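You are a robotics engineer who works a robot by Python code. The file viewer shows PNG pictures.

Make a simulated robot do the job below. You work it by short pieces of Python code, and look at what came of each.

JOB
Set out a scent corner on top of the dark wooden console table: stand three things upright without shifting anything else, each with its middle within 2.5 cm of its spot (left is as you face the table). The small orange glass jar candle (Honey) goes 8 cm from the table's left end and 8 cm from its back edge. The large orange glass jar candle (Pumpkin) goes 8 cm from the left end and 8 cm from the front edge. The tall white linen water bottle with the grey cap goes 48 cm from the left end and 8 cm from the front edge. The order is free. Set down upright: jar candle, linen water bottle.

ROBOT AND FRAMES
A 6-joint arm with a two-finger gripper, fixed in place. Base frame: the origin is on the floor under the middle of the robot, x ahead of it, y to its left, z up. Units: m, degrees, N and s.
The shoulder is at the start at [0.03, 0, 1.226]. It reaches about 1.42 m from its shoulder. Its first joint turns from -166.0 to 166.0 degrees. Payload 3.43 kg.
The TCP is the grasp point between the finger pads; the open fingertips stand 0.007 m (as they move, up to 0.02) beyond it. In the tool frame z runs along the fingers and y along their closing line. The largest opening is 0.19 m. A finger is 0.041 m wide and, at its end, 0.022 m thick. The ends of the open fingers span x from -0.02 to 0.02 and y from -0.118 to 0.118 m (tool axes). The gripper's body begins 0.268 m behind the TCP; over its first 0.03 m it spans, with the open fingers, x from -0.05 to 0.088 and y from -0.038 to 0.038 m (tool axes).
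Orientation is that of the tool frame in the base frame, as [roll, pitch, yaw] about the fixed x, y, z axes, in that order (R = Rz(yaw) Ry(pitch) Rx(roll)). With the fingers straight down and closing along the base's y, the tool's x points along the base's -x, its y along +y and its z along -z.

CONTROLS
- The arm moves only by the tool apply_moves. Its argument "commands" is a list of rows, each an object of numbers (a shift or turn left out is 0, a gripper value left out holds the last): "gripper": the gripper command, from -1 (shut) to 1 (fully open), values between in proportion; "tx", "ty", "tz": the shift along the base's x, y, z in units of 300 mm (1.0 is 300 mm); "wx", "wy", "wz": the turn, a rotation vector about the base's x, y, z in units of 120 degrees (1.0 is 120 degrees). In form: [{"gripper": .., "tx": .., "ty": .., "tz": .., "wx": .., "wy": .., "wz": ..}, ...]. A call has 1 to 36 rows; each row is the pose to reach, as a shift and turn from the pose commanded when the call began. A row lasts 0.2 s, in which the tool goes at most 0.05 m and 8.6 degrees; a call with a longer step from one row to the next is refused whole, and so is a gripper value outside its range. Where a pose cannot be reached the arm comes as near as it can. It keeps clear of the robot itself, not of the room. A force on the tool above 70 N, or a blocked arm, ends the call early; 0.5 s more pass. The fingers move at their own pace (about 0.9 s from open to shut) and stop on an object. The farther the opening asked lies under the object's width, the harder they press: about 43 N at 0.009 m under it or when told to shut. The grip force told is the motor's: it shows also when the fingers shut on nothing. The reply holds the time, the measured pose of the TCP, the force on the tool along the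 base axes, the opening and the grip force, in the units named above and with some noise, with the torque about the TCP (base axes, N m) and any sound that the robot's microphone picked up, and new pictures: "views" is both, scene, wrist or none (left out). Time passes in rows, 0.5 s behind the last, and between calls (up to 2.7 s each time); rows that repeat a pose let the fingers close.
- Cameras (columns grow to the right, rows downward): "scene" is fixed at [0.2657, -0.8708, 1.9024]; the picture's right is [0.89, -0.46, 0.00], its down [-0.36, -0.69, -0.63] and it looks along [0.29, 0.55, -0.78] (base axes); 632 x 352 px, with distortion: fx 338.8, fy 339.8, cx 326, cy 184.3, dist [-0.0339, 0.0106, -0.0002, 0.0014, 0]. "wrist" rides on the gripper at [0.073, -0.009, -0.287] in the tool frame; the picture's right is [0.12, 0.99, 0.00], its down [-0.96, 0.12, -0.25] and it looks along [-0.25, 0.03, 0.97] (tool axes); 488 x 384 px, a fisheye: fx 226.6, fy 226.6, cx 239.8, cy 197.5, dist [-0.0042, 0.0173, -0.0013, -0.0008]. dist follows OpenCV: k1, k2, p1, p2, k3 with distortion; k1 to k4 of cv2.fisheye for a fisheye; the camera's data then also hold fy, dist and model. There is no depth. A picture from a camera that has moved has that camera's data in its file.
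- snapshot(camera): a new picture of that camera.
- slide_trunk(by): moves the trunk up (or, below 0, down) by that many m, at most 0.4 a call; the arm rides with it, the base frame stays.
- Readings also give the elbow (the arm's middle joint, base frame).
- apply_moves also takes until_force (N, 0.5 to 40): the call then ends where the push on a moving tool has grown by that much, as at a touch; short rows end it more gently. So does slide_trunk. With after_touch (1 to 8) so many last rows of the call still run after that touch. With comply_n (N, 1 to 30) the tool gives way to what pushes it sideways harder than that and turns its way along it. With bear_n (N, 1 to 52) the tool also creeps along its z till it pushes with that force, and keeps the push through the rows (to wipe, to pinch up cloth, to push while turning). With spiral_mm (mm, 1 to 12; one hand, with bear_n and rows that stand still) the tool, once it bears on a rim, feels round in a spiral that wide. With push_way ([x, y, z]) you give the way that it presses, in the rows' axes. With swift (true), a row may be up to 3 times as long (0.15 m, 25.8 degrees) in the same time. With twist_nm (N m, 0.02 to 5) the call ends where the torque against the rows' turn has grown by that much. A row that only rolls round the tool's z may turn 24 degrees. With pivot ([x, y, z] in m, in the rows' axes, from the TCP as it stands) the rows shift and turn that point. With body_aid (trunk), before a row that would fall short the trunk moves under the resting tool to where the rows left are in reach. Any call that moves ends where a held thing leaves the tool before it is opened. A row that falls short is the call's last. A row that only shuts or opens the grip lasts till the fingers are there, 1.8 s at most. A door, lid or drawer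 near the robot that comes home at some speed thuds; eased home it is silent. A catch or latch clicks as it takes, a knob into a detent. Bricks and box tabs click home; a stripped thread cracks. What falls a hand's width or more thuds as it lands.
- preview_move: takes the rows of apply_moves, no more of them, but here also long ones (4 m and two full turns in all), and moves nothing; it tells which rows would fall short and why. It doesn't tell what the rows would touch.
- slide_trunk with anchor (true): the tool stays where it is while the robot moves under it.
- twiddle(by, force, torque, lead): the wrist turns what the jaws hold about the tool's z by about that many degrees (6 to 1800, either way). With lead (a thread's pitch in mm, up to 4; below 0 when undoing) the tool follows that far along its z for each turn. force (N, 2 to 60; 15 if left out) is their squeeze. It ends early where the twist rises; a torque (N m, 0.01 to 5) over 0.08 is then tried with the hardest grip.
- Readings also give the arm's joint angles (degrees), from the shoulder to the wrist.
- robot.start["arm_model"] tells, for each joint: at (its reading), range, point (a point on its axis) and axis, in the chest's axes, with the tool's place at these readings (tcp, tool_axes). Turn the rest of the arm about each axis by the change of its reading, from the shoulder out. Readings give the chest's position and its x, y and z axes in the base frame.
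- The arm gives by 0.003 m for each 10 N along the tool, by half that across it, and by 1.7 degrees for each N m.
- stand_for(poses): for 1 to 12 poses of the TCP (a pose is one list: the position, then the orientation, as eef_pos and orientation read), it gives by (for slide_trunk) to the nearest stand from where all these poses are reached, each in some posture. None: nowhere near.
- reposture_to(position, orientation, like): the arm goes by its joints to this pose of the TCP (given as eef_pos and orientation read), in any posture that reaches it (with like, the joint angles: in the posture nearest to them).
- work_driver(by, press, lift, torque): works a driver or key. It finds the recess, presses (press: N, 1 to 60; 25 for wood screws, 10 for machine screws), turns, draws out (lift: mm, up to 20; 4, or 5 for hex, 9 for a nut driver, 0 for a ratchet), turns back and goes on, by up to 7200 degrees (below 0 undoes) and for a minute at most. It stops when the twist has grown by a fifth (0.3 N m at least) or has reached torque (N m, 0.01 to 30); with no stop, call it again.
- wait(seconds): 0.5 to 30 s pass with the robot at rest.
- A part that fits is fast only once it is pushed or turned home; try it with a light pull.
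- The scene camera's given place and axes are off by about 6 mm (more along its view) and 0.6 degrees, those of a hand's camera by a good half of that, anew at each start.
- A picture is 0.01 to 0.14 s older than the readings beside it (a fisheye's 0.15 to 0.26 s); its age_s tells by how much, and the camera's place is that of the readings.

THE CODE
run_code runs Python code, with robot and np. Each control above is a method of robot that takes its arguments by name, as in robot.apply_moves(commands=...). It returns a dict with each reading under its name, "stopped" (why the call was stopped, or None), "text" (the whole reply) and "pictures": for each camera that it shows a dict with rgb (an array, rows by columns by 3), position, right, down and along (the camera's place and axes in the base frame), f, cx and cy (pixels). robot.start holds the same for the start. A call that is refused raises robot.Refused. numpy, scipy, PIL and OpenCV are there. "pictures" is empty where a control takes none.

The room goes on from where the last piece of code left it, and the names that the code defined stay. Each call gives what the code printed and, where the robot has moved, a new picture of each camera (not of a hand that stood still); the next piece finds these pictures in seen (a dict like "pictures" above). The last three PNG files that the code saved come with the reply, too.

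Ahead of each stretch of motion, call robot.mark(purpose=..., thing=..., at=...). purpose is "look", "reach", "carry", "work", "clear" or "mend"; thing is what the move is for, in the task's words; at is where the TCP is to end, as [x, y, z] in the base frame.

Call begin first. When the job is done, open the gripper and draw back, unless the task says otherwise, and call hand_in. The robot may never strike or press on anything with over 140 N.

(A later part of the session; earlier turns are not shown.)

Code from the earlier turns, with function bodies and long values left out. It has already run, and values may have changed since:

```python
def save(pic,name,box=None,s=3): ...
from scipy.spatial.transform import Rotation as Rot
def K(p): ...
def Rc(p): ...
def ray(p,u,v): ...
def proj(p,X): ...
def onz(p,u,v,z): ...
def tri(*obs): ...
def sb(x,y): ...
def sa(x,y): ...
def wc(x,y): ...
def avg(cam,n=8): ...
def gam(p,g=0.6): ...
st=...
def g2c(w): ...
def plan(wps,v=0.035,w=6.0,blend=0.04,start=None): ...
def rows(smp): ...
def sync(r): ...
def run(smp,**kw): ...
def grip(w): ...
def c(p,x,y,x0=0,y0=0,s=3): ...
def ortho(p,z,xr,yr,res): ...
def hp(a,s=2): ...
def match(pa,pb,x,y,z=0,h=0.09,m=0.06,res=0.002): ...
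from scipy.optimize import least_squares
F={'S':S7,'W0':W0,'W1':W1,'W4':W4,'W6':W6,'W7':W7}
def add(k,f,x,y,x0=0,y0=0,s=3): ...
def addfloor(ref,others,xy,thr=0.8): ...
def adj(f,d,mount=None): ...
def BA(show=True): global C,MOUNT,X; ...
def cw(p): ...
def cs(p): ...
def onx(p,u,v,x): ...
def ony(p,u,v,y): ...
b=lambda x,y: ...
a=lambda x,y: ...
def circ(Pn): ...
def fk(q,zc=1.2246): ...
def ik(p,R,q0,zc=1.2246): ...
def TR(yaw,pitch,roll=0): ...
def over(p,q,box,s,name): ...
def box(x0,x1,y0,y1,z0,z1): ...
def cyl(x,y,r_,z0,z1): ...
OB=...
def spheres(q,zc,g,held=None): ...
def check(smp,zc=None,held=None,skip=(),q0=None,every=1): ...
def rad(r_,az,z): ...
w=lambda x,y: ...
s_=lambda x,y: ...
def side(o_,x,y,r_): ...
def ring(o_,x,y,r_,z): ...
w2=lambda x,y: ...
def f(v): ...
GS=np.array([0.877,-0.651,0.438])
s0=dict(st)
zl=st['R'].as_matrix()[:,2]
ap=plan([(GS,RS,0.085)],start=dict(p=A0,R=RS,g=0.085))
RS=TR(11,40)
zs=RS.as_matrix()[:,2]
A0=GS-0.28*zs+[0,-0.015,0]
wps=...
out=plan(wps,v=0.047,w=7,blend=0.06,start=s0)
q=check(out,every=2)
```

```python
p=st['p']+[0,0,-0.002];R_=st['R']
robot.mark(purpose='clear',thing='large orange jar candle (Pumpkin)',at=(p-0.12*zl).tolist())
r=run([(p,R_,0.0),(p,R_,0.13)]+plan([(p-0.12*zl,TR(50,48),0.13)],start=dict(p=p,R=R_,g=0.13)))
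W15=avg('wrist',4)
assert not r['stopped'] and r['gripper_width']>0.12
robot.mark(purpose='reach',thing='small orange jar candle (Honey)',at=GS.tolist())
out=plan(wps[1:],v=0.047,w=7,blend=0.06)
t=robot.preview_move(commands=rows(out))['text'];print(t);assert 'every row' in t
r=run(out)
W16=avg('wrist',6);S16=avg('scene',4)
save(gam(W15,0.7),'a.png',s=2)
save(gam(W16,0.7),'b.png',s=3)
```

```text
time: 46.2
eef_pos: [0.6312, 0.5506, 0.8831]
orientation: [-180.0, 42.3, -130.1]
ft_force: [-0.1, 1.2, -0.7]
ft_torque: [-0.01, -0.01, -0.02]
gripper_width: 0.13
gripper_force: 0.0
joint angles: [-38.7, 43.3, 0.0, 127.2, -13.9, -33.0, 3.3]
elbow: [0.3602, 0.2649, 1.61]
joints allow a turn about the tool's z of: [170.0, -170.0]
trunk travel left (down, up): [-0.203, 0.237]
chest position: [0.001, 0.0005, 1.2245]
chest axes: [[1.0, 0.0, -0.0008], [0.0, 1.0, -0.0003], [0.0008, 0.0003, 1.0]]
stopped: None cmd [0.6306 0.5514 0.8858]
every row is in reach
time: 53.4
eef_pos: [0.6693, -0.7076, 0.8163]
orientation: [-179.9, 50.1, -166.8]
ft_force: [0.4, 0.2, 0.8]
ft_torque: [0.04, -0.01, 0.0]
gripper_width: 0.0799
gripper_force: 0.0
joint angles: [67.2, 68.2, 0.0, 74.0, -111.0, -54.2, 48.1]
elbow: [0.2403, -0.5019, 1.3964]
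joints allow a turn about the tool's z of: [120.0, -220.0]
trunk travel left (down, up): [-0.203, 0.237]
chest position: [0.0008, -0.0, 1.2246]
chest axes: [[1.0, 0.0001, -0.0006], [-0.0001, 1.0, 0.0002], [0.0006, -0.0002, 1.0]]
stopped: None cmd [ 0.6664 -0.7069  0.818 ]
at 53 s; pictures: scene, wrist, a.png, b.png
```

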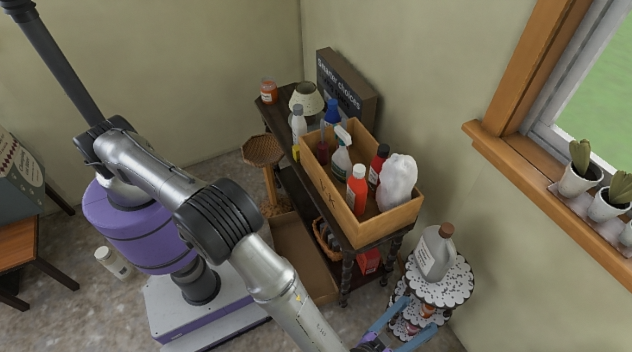

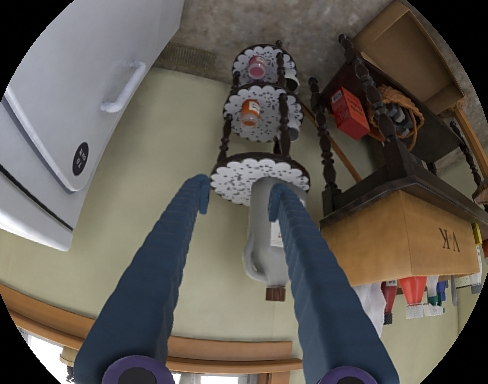

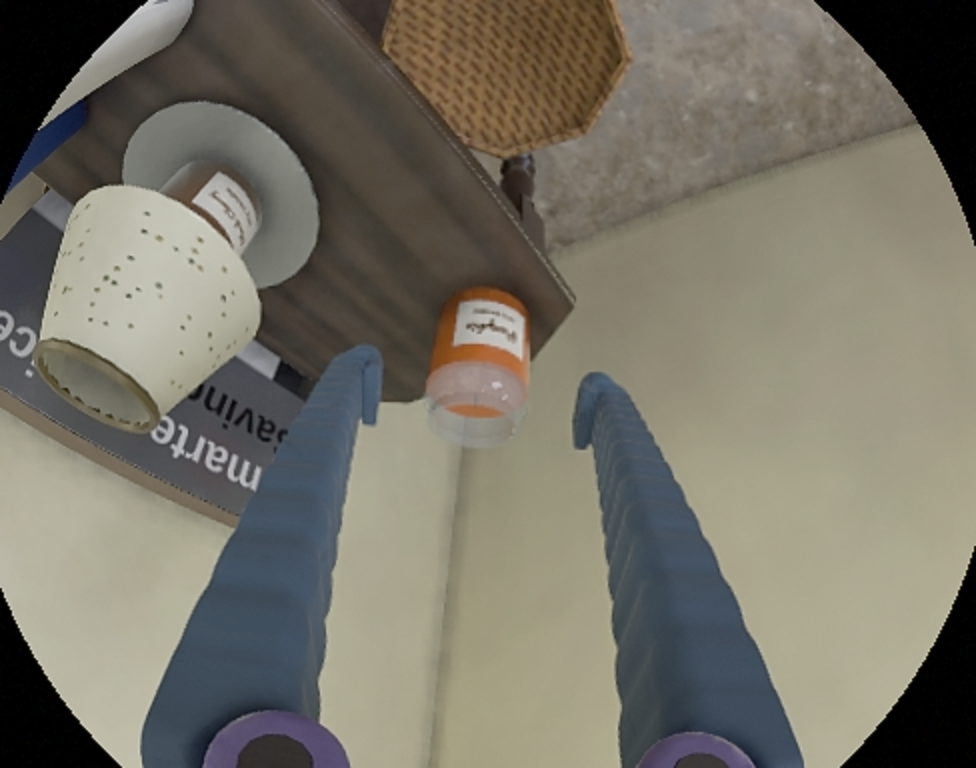

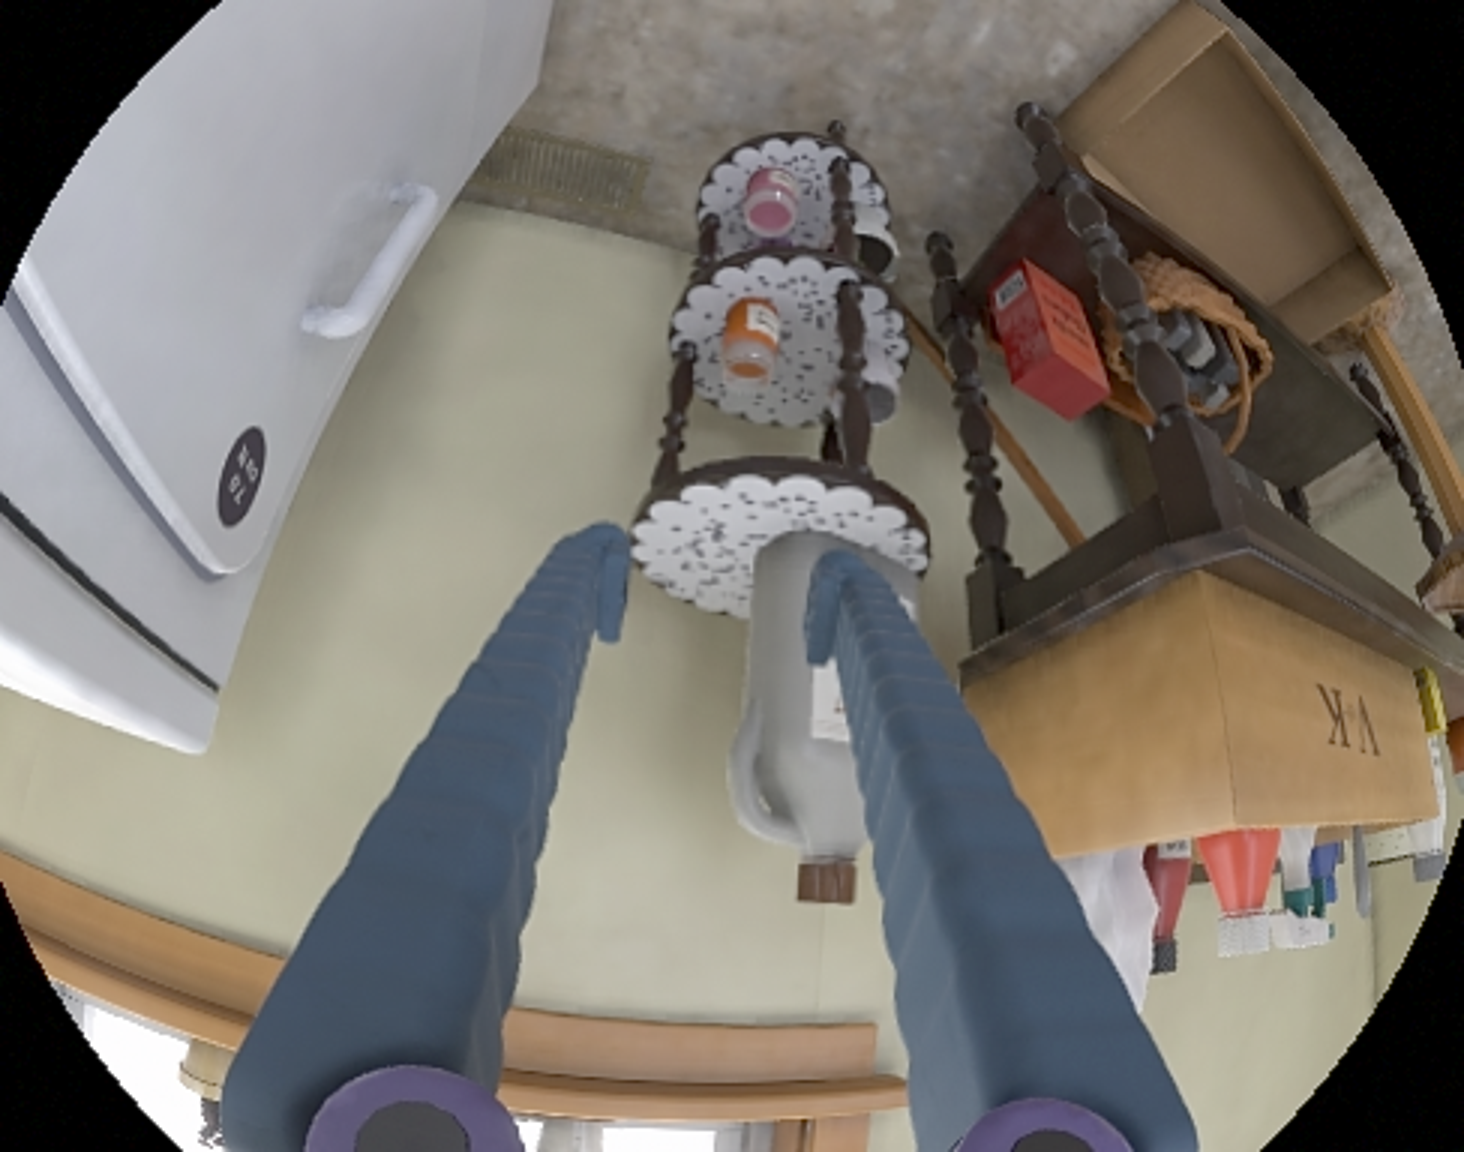

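```python
robot.mark(purpose='reach',thing='small orange jar candle (Honey)',at=GS.tolist())
def trunk(by,**kw):
    z0=st['last']['chest position'][2]
    r=robot.slide_trunk(by=by,**kw);print(r['text'],r['stopped'])
    st['last']=r
    if not kw.get('anchor'): st['p']=st['p']+[0,0,r['chest position'][2]-z0]
    print('cmd',st['p']);return r
r=trunk(-0.2)
W17=avg('wrist',6);S17=avg('scene',4)
save(gam(W16,0.7),'a.png',(210,70,320,170),10)
save(gam(W17,0.7),'b.png',s=3)
save(gam(W17,0.7),'c.png',(190,120,330,250),8)
```

```text
time: 56.4
eef_pos: [0.6678, -0.7078, 0.6172]
orientation: [-179.9, 50.1, -166.8]
ft_force: [-0.7, -0.9, -0.6]
ft_torque: [0.03, -0.02, 0.04]
gripper_width: 0.0799
gripper_force: 0.1
joint angles: [67.2, 68.1, 0.0, 74.1, -111.0, -54.1, 48.1]
elbow: [0.242, -0.5024, 1.198]
trunk travel left (down, up): [-0.003, 0.437]
chest position: [0.0013, -0.0003, 1.024]
chest axes: [[1.0, 0.0, -0.0006], [0.0, 1.0, 0.0002], [0.0006, -0.0002, 1.0]] None
cmd [ 0.6664 -0.7069  0.6174]
at 56 s; pictures: scene, wrist, a.png, b.png, c.png
```

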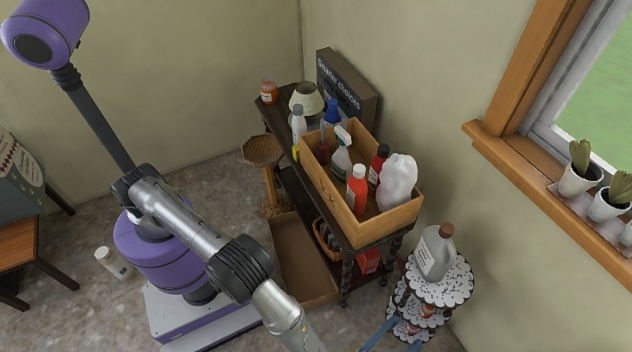

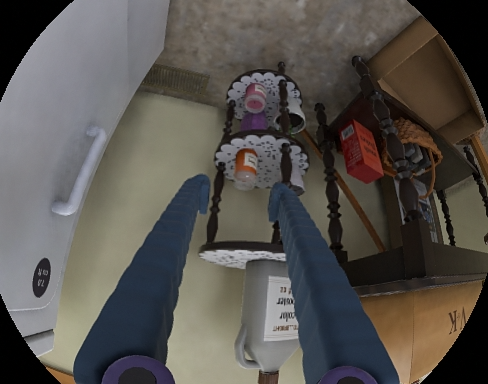

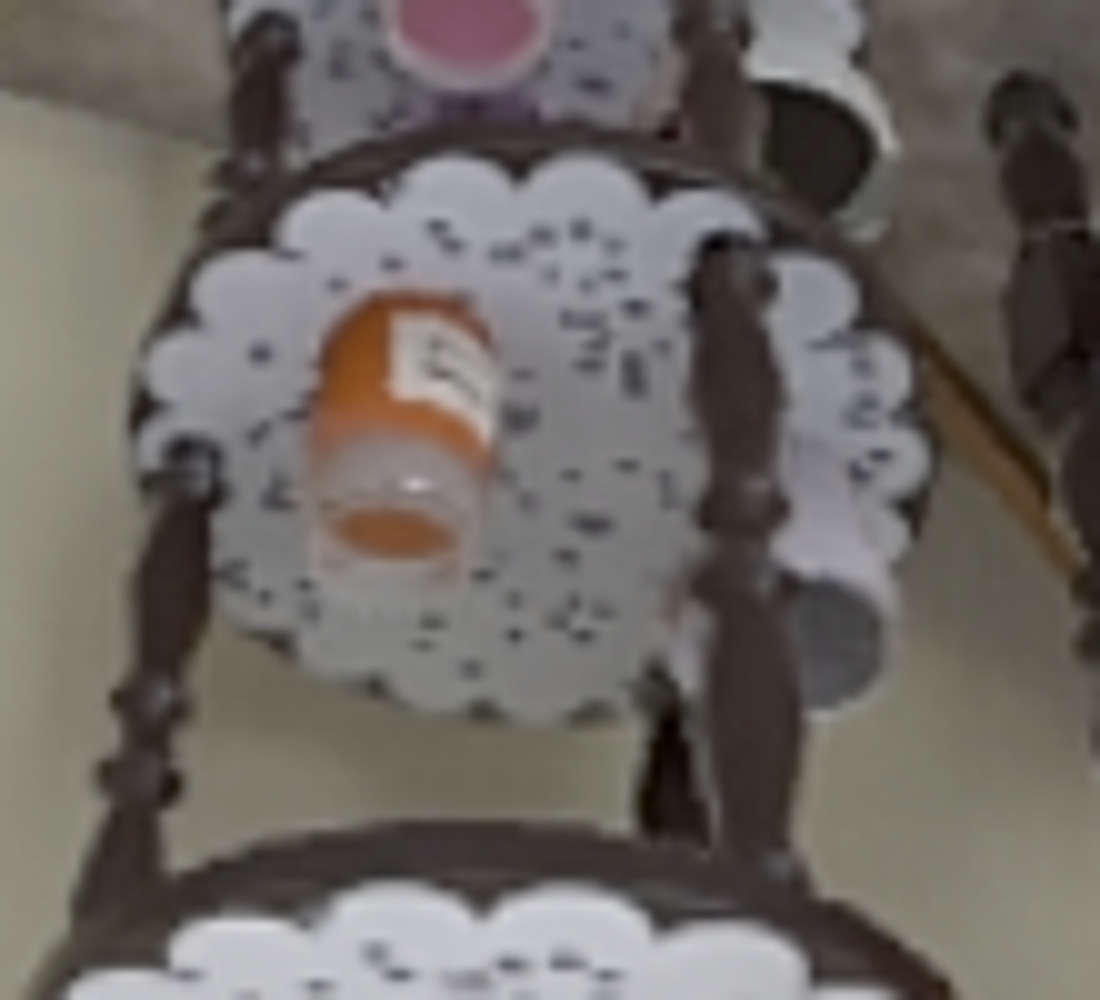

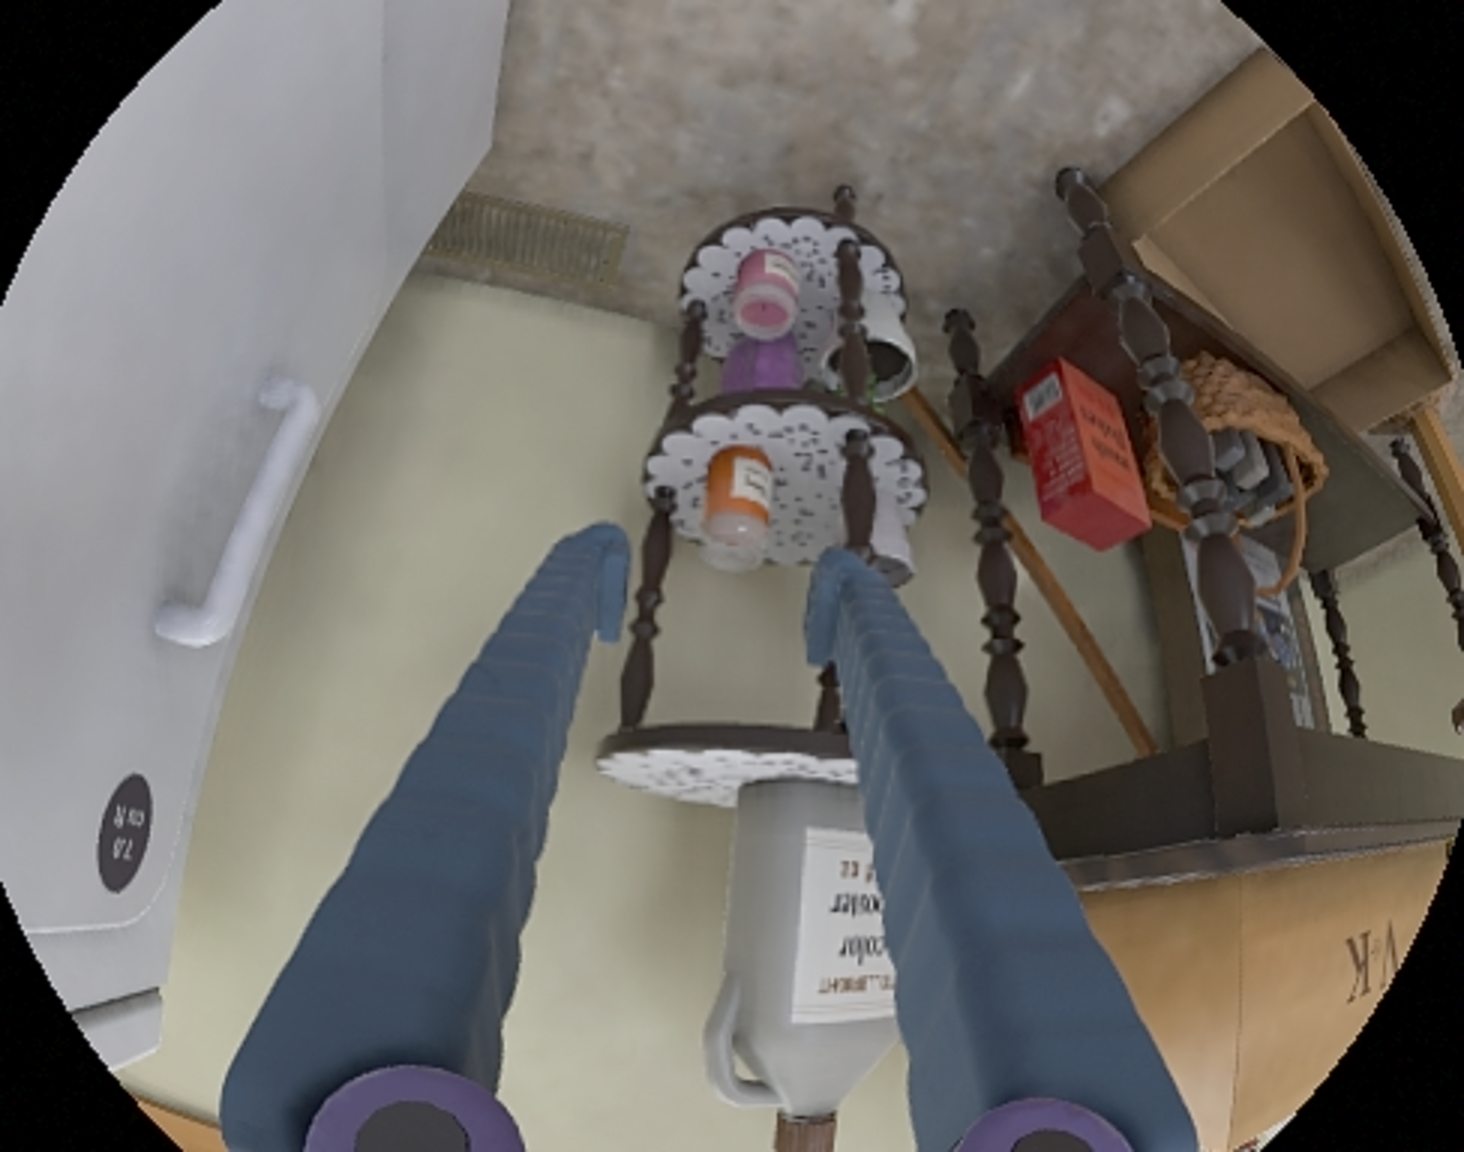

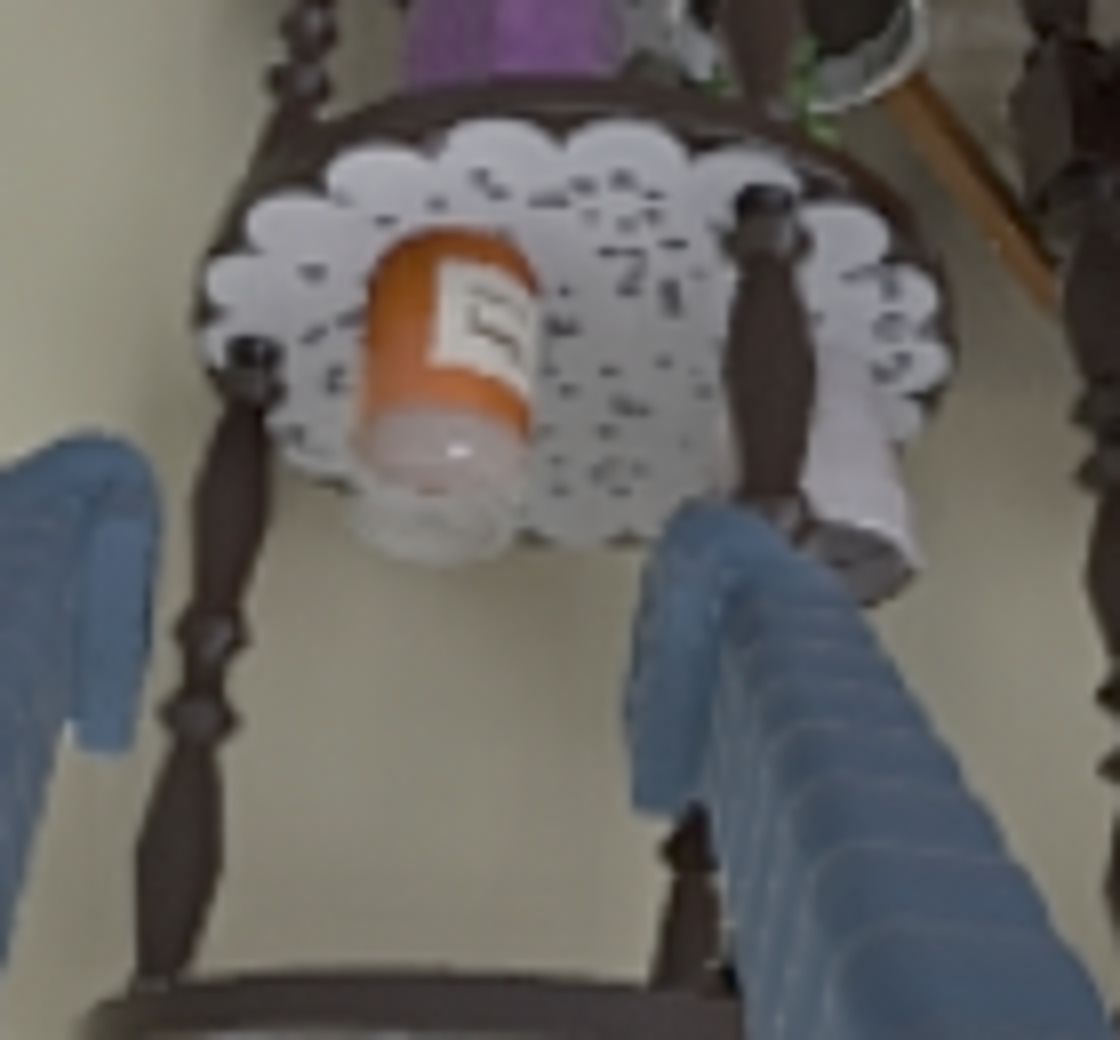

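```python
F['W16']=W16;F['W17']=W17
for k,(u,v,s3) in dict(d1=((260,352),(313,271),(590,590)),d2=((391,263),(436,203),(330,590)),d3=((336,284),(386,219),(420,610)),d4=((592,522),(630,406),None),d5=((635,374),(670,297),None),
    hl1=((390,398),(433,362),None),hl0=((394,316),(443,260),None),d6=((580,231),(622,180),(68,470))).items():
    add(k,'W16',*u,210,70,10);add(k,'W17',*v,190,120,8)
    if s3: add(k,'S',*s3,405,290,20)
add('cardin','W16',1228,28);add('cardin','W17',1312,102);add('cardFR','W17',1264,48);add('cardFL','W16',1396,290);add('crateFR','W16',1234,828);add('cardBR','W16',1055,115);add('cardBR','W17',1098,187)
BA(False);CS=C['S']
print({k:X[k] for k in('tableFL','tableFL2','tableBL','tableBL2','d1','d2','d3','d4','d5','d6','hl0','hl1')})
u=lambda x,y:c(C['W16'],x,y,210,70,10);v_=lambda x,y:c(C['W17'],x,y,190,120,8);s3=lambda x,y:c(CS,x,y,405,290,20)
zt2=np.mean([X[k][2] for k in('d1','d2','d3','d4','d5','d6')]);print('tier',zt2)
def f(v):
    x,y,r_,z1,zw,rt=v
    return [side(o,x,y,r_) for o in (u(308,440),u(496,420),v_(360,380),v_(540,380),s3(285,420),s3(590,440))]+[ring(o,x,y,r_-.002,zt2) for o in (u(415,288),u(345,315),v_(460,224),v_(390,250),s3(410,572),s3(320,525),s3(500,545))]+[ring(o,x,y,rt,z1) for o in (v_(430,570),v_(352,525),v_(512,535),u(315,555),u(470,560))]+[ring(o,x,y,r_,zw) for o in (u(402,424),v_(446,402),s3(480,480))]
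s=least_squares(f,[.877,-.651,.03,.49,.46,.025]);print(s.x,np.round(s.fun,3));JS=s.x
def f(v):
    x,y,r_=v
    return [side(o,x,y,r_) for o in (u(692,400),u(782,400),u(707,700),u(803,700),v_(724,370),v_(816,370),a(290,500),a(345,530))]+[ring(o,x,y,0.009,zt2) for o in (u(728,228),v_(766,183),a(280,607))]
s=least_squares(f,[.803,-.576,.015]);print('post',s.x,np.round(s.fun,3));PO=s.x
print('cup',tri(u(820,640),v_(850,562)))
```

```text
mount [-0.0039 -0.0044 -0.0018] [-0.6325 -0.3273  0.3372] scene [-0.0045  0.0106 -0.0049] [-0.2562  0.1973 -0.4405]
{'tableFL': array([0.6086, 0.6422, 0.7312]), 'tableFL2': array([0.6861, 0.6939, 0.7322]), 'tableBL': array([0.9497, 0.6363, 0.7374]), 'tableBL2': array([0.8726, 0.686 , 0.7401]), 'd1': array([ 0.8896, -0.6981,  0.3974]), 'd2': array([ 0.8382, -0.6718,  0.3993]), 'd3': array([ 0.8536, -0.6839,  0.3977]), 'd4': array([ 0.9075, -0.5785,  0.4115]), 'd5': array([ 0.8409, -0.5921,  0.412 ]), 'd6': array([ 0.8007, -0.6257,  0.4046]), 'hl0': array([ 0.8438, -0.6669,  0.4161]), 'hl1': array([ 0.8428, -0.6672,  0.4541])}
tier 0.4037314649111412
[ 0.8669 -0.6568  0.0271  0.4979  0.4678  0.023 ] [-0.001  0.002 -0.001  0.002 -0.005  0.002  0.001 -0.002  0.002 -0.002
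  0.    -0.001  0.003  0.     0.002 -0.001 -0.003  0.001  0.002 -0.001
 -0.001]
post [ 0.7924 -0.5823  0.0127] [-0.    -0.    -0.003  0.001  0.001 -0.001  0.     0.002  0.002 -0.002
 -0.   ]
cup (array([ 0.8544, -0.5252,  0.4857]), [0.0001, 0.0001])
at 56 s; pictures: none, as the robot has not moved
```

```python
OB.update(post1=cyl(PO[0],PO[1],.015,0,.65),tier3=cyl(.90,-.602,.138,.638,.665),tier2=cyl(.90,-.602,.138,.38,.405),chest=cyl(.02,0,.175,.5,.86))
GS=np.array([JS[0],JS[1],0.449]);RS=TR(13,40);zs=RS.as_matrix()[:,2];ys=RS.as_matrix()[:,1]
pre=GS-0.12*zs-0.007*ys
p1=plan([(pre,RS,0.078)],v=0.03);p2=plan([(GS,RS,0.078)],start=dict(p=pre,R=RS,g=0.078),v=0.02)
check(p1+p2);t=robot.preview_move(commands=rows(p1+p2))['text'];print(t);assert 'every row' in t
robot.mark(purpose='reach',thing='small orange jar candle (Honey)',at=GS.tolist())
r=run(p1)
W18=avg('wrist',6);S18=avg('scene',6)
save(gam(W18,0.7),'c.png',(180,120,330,270),8)
save(gam(S18,0.7),'a.png',(370,260,470,352),10)
```

```text
0 [ 0.674 -0.705  0.611] [  67.   69.   74. -111.  -54.   48.]  [(0.085, 'tier3', 'finger'), (0.09, 'washer', 'wrist')]
1 [ 0.689 -0.702  0.599] [  66.   70.   72. -110.  -53.   49.]  [(0.075, 'tier3', 'finger'), (0.093, 'washer', 'wrist')]
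2 [ 0.711 -0.698  0.581] [  64.   72.   70. -109.  -52.   49.]  [(0.066, 'tier3', 'finger'), (0.077, 'post1', 'finger')]
3 [ 0.734 -0.693  0.563] [  63.   74.   68. -108.  -51.   50.]  [(0.057, 'post1', 'finger'), (0.064, 'tier3', 'finger')]
4 [ 0.756 -0.689  0.544] [  61.   76.   65. -108.  -51.   51.]  [(0.039, 'post1', 'finger'), (0.064, 'tier3', 'finger')]
5 [ 0.771 -0.686  0.532] [  60.   78.   64. -108.  -50.   52.]  [(0.03, 'post1', 'finger'), (0.064, 'tier3', 'finger')]
6 [ 0.779 -0.684  0.526] [  60.   78.   62. -108.  -50.   52.]  [(0.026, 'post1', 'finger'), (0.063, 'tier3', 'finger')]
7 [ 0.783 -0.683  0.522] [  60.   79.   62. -107.  -50.   52.]  [(0.023, 'post1', 'finger'), (0.063, 'tier3', 'finger')]
8 [ 0.791 -0.68   0.515] [  59.   80.   61. -107.  -50.   53.]  [(0.02, 'post1', 'finger'), (0.063, 'tier3', 'finger')]
9 [ 0.804 -0.676  0.504] [  58.   81.   59. -107.  -49.   53.]  [(0.017, 'post1', 'finger'), (0.063, 'tier3', 'finger')]
10 [ 0.817 -0.672  0.493] [  57.   82.   57. -107.  -49.   54.]  [(0.016, 'post1', 'finger'), (0.064, 'tier3', 'finger')]
11 [ 0.829 -0.669  0.482] [  57.   84.   55. -107.  -49.   55.]  [(0.017, 'post1', 'finger'), (0.054, 'tier2', 'finger')]
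12 [ 0.842 -0.665  0.471] [  56.   85.   53. -107.  -48.   56.]  [(0.018, 'post1', 'finger'), (0.043, 'tier2', 'finger')]
13 [ 0.854 -0.661  0.46 ] [  55.   87.   51. -107.  -48.   57.]  [(0.018, 'post1', 'finger'), (0.032, 'tier2', 'finger')]
14 [ 0.863 -0.658  0.453] [  54.   88.   49. -108.  -48.   58.]  [(0.018, 'post1', 'finger'), (0.024, 'tier2', 'finger')]
15 [ 0.867 -0.657  0.449] [  54.   88.   48. -108.  -48.   59.]  [(0.018, 'post1', 'finger'), (0.02, 'tier2', 'finger')]
every row is in reach
time: 58.2
eef_pos: [0.779, -0.6852, 0.5255]
orientation: [179.9, 50.0, -166.8]
ft_force: [0.0, 0.0, 0.1]
ft_torque: [0.0, 0.01, -0.02]
gripper_width: 0.0799
gripper_force: 0.1
joint angles: [59.9, 78.4, 0.0, 62.0, -107.8, -50.4, 52.1]
elbow: [0.3137, -0.4911, 1.0939]
joints allow a turn about the tool's z of: [120.0, -220.0]
trunk travel left (down, up): [-0.003, 0.437]
chest position: [0.0014, -0.0002, 1.0239]
chest axes: [[1.0, 0.0, -0.0007], [0.0, 1.0, 0.0001], [0.0007, -0.0001, 1.0]]
stopped: None cmd [ 0.7789 -0.6843  0.5261]
at 58 s; pictures: scene, wrist, c.png, a.png
```

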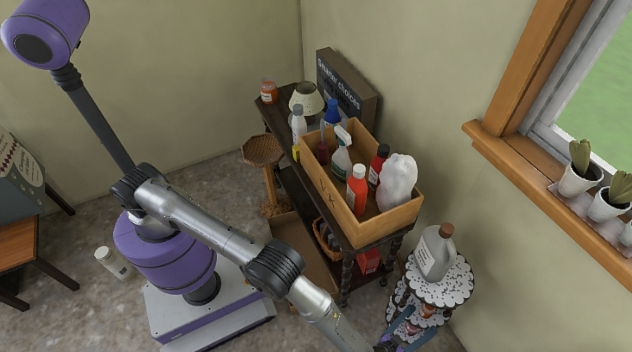

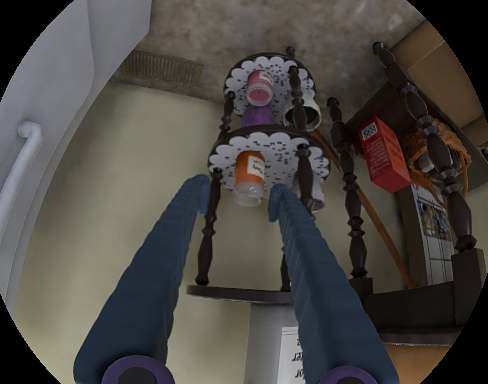

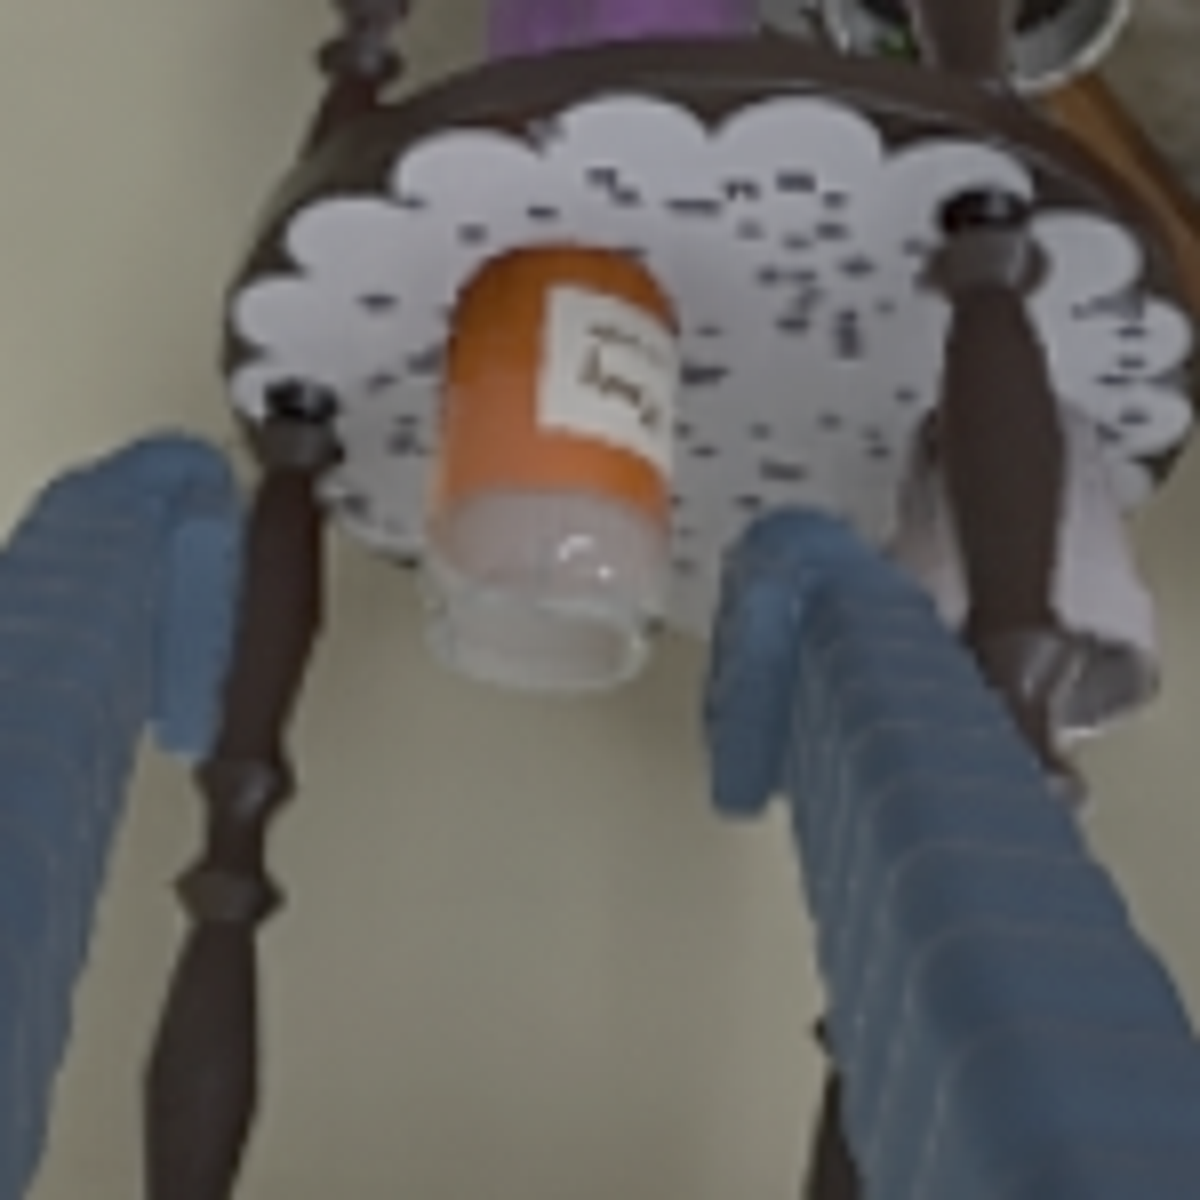

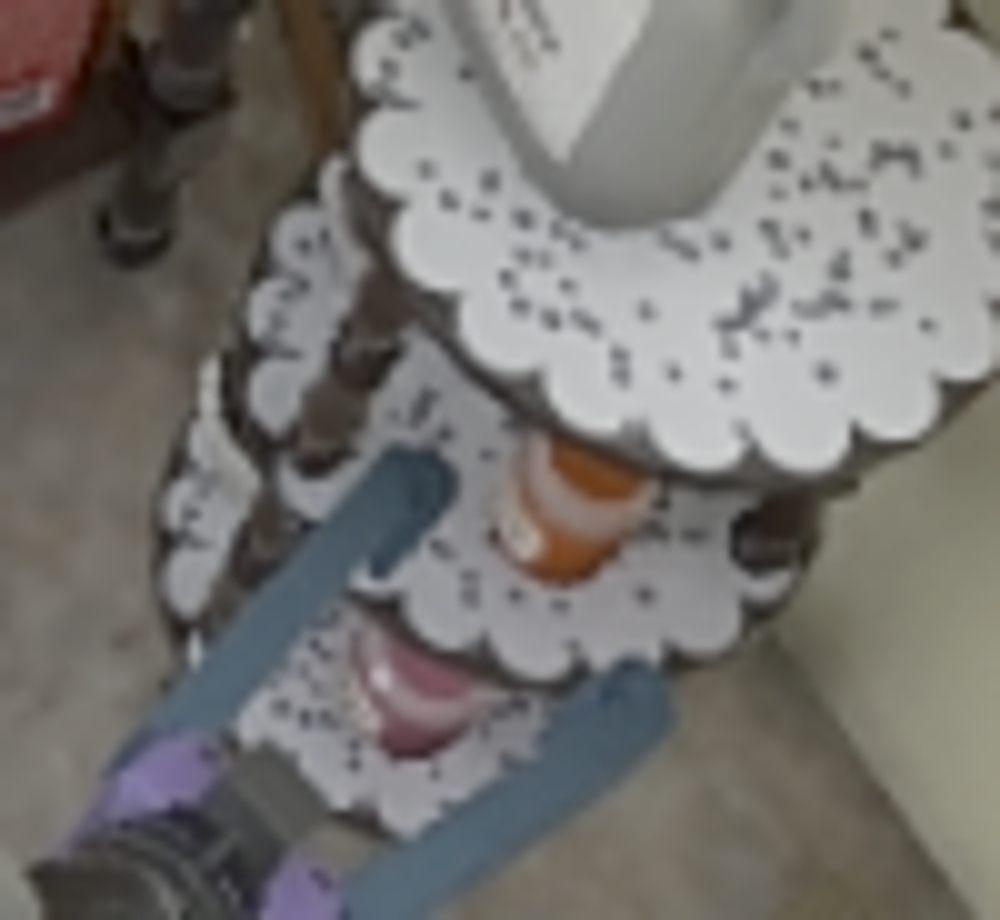

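```python
F['W18']=W18
for k,q in dict(d1=(377,301),d2=(542,212),d3=(472,233),d4=(782,470),d5=(848,333),hl1=(536,427),hl0=(550,286),d6=(795,181)).items(): add(k,'W18',*q,180,120,8)
BA(False);CS=C['S']
print({k:X[k] for k in('d1','d2','d3','d4','d5','d6','hl0','hl1')})
zt2=np.mean([X[k][2] for k in('d1','d2','d3','d5','d6')])
y_=lambda x,y:c(C['W18'],x,y,180,120,8)
def f(v):
    x,y,r_,z1,zw,rt=v
    return [side(o,x,y,r_) for o in (u(308,440),u(496,420),v_(360,380),v_(540,380),y_(434,460),y_(420,590),y_(682,350),y_(671,560))]+[ring(o,x,y,r_-.002,zt2) for o in (u(415,288),u(345,315),v_(460,224),v_(390,250),s3(410,572),s3(320,525),s3(500,545),y_(570,240),y_(485,262))]+[ring(o,x,y,rt,z1) for o in (v_(430,570),v_(352,525),v_(512,535),u(315,555),u(470,560),y_(540,695),y_(428,635),y_(652,650),y_(545,590))]+[ring(o,x,y,r_,zw) for o in (u(402,424),v_(446,402),s3(480,480),y_(550,486))]
s=least_squares(f,JS);print(zt2,s.x,np.round(s.fun,3));JS=s.x
e=np.array(r['eef_pos']);M=Rot.from_euler('xyz',r['orientation'],degrees=True).as_matrix()
print((proj(C['W18'],[e+M@[0,-.04,0],e+M@[0,.04,0],e])+.5-[180,120])*8)
```

```text
mount [-0.004  -0.0035 -0.0024] [-0.5314 -0.339   0.357 ] scene [-0.0028  0.0091 -0.0055] [-0.2981  0.1345 -0.4183]
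{'d1': array([ 0.8936, -0.6973,  0.389 ]), 'd2': array([ 0.843 , -0.6704,  0.3889]), 'd3': array([ 0.8581, -0.6829,  0.3882]), 'd4': array([ 0.9237, -0.5709,  0.3912]), 'd5': array([ 0.8554, -0.5848,  0.3909]), 'd6': array([ 0.8067, -0.6228,  0.3911]), 'hl0': array([ 0.8523, -0.6643,  0.4026]), 'hl1': array([ 0.8506, -0.665 ,  0.4426])}
0.38963194653461647 [ 0.875  -0.6531  0.0285  0.4842  0.4576  0.0257] [-0.    -0.    -0.001  0.    -0.    -0.001  0.001  0.    -0.    -0.002
  0.    -0.002  0.002  0.     0.003  0.    -0.001  0.004  0.001 -0.003
 -0.004 -0.003  0.    -0.001 -0.     0.005  0.002 -0.     0.001 -0.001]
[[280.5576 596.3448]
 [762.2227 649.3238]
 [522.8543 622.9623]]
at 58 s; pictures: none, as the robot has not moved
```

```python
o,d=ray(*y_(472,632));pc=o+d*np.linalg.norm([0.073,0.009,0.287]);off=pc-e;print('pads seen minus TCP',off,M.T@off)
GS=np.array([JS[0],JS[1],zt2+0.048])-off;print(GS)
def f(v):
    x,y,r_=v
    return [side(o,x,y,r_) for o in (u(692,400),u(782,400),u(707,700),u(803,700),v_(724,370),v_(816,370),y_(942,450),y_(1064,450))]+[ring(o,x,y,0.009,zt2) for o in (u(728,228),v_(766,183),a(280,607),y_(985,188))]
PO=least_squares(f,PO).x;print(PO)
OB.update(post1=cyl(PO[0]-off[0],PO[1]-off[1],.015,0,.65),tier2=cyl(.905,-.595,.138,.37,.392))
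p2=plan([(GS-0.06*zs-0.002*ys,RS,0.08),(GS,RS,0.08)],v=0.02,blend=0.02)
check(p2);t=robot.preview_move(commands=rows(p2))['text'];print(t)
```

```text
pads seen minus TCP [ 0.0023 -0.0077  0.0025] [-0.0022 -0.008  -0.0013]
[ 0.8727 -0.6454  0.4351]
[ 0.7984 -0.5781  0.0128]
0 [ 0.783 -0.682  0.522] [  60.   79.   62. -107.  -50.   52.]  [(0.035, 'post1', 'finger'), (0.063, 'tier3', 'finger')]
1 [ 0.791 -0.678  0.513] [  59.   80.   61. -107.  -50.   52.]  [(0.029, 'post1', 'finger'), (0.064, 'tier3', 'finger')]
2 [ 0.804 -0.671  0.499] [  58.   81.   60. -106.  -49.   52.]  [(0.022, 'post1', 'finger'), (0.066, 'tier3', 'finger')]
3 [ 0.817 -0.664  0.486] [  57.   82.   59. -106.  -48.   52.]  [(0.018, 'post1', 'finger'), (0.067, 'tier3', 'finger')]
4 [ 0.83  -0.658  0.473] [  56.   84.   57. -105.  -48.   53.]  [(0.016, 'post1', 'finger'), (0.057, 'tier2', 'finger')]
5 [ 0.844 -0.653  0.46 ] [  55.   85.   55. -105.  -48.   54.]  [(0.017, 'post1', 'finger'), (0.045, 'tier2', 'finger')]
6 [ 0.858 -0.649  0.448] [  54.   87.   52. -106.  -47.   56.]  [(0.018, 'post1', 'finger'), (0.032, 'tier2', 'finger')]
7 [ 0.868 -0.647  0.439] [  54.   88.   50. -106.  -47.   57.]  [(0.018, 'post1', 'finger'), (0.024, 'tier2', 'finger')]
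8 [ 0.873 -0.645  0.435] [  53.   89.   49. -106.  -47.   57.]  [(0.019, 'post1', 'finger'), (0.02, 'tier2', 'finger')]
every row is in reach
at 58 s; pictures: scene, wrist
```

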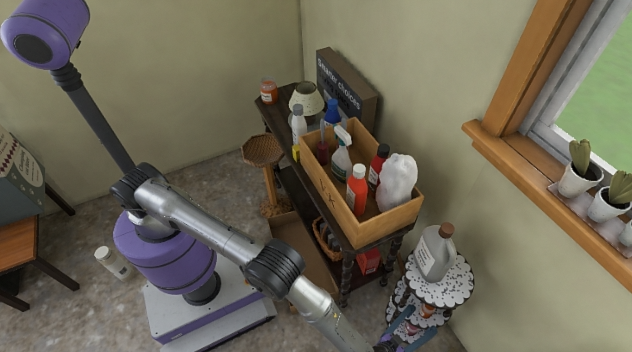

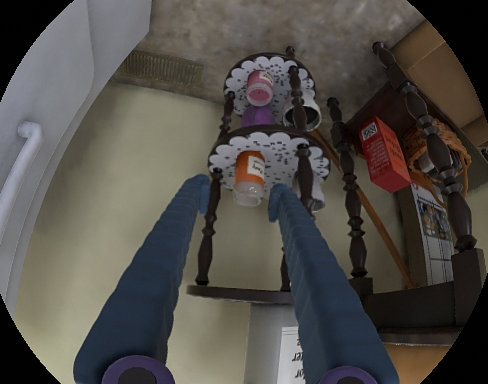

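```python
robot.mark(purpose='reach',thing='small orange jar candle (Honey)',at=GS.tolist())
r=run(p2)
W19=avg('wrist',6);S19=avg('scene',6)
save(gam(W19,0.7),'c.png',(180,120,330,270),8)
save(gam(S19,0.7),'a.png',(370,260,470,352),10)
```

```text
time: 60.4
eef_pos: [0.8732, -0.6453, 0.4344]
orientation: [180.0, 50.0, -166.7]
ft_force: [-0.2, 0.4, 0.9]
ft_torque: [0.02, -0.01, 0.01]
gripper_width: 0.0799
gripper_force: 0.0
joint angles: [53.4, 89.2, 0.0, 48.3, -106.5, -47.2, 57.5]
elbow: [0.371, -0.4553, 0.9901]
joints allow a turn about the tool's z of: [110.0, -230.0]
trunk travel left (down, up): [-0.003, 0.437]
chest position: [0.0014, -0.0002, 1.0239]
chest axes: [[1.0, 0.0, -0.0007], [0.0, 1.0, 0.0001], [0.0007, -0.0001, 1.0]]
stopped: None cmd [ 0.8727 -0.6454  0.4351]
at 60 s; pictures: scene, wrist, c.png, a.png
```

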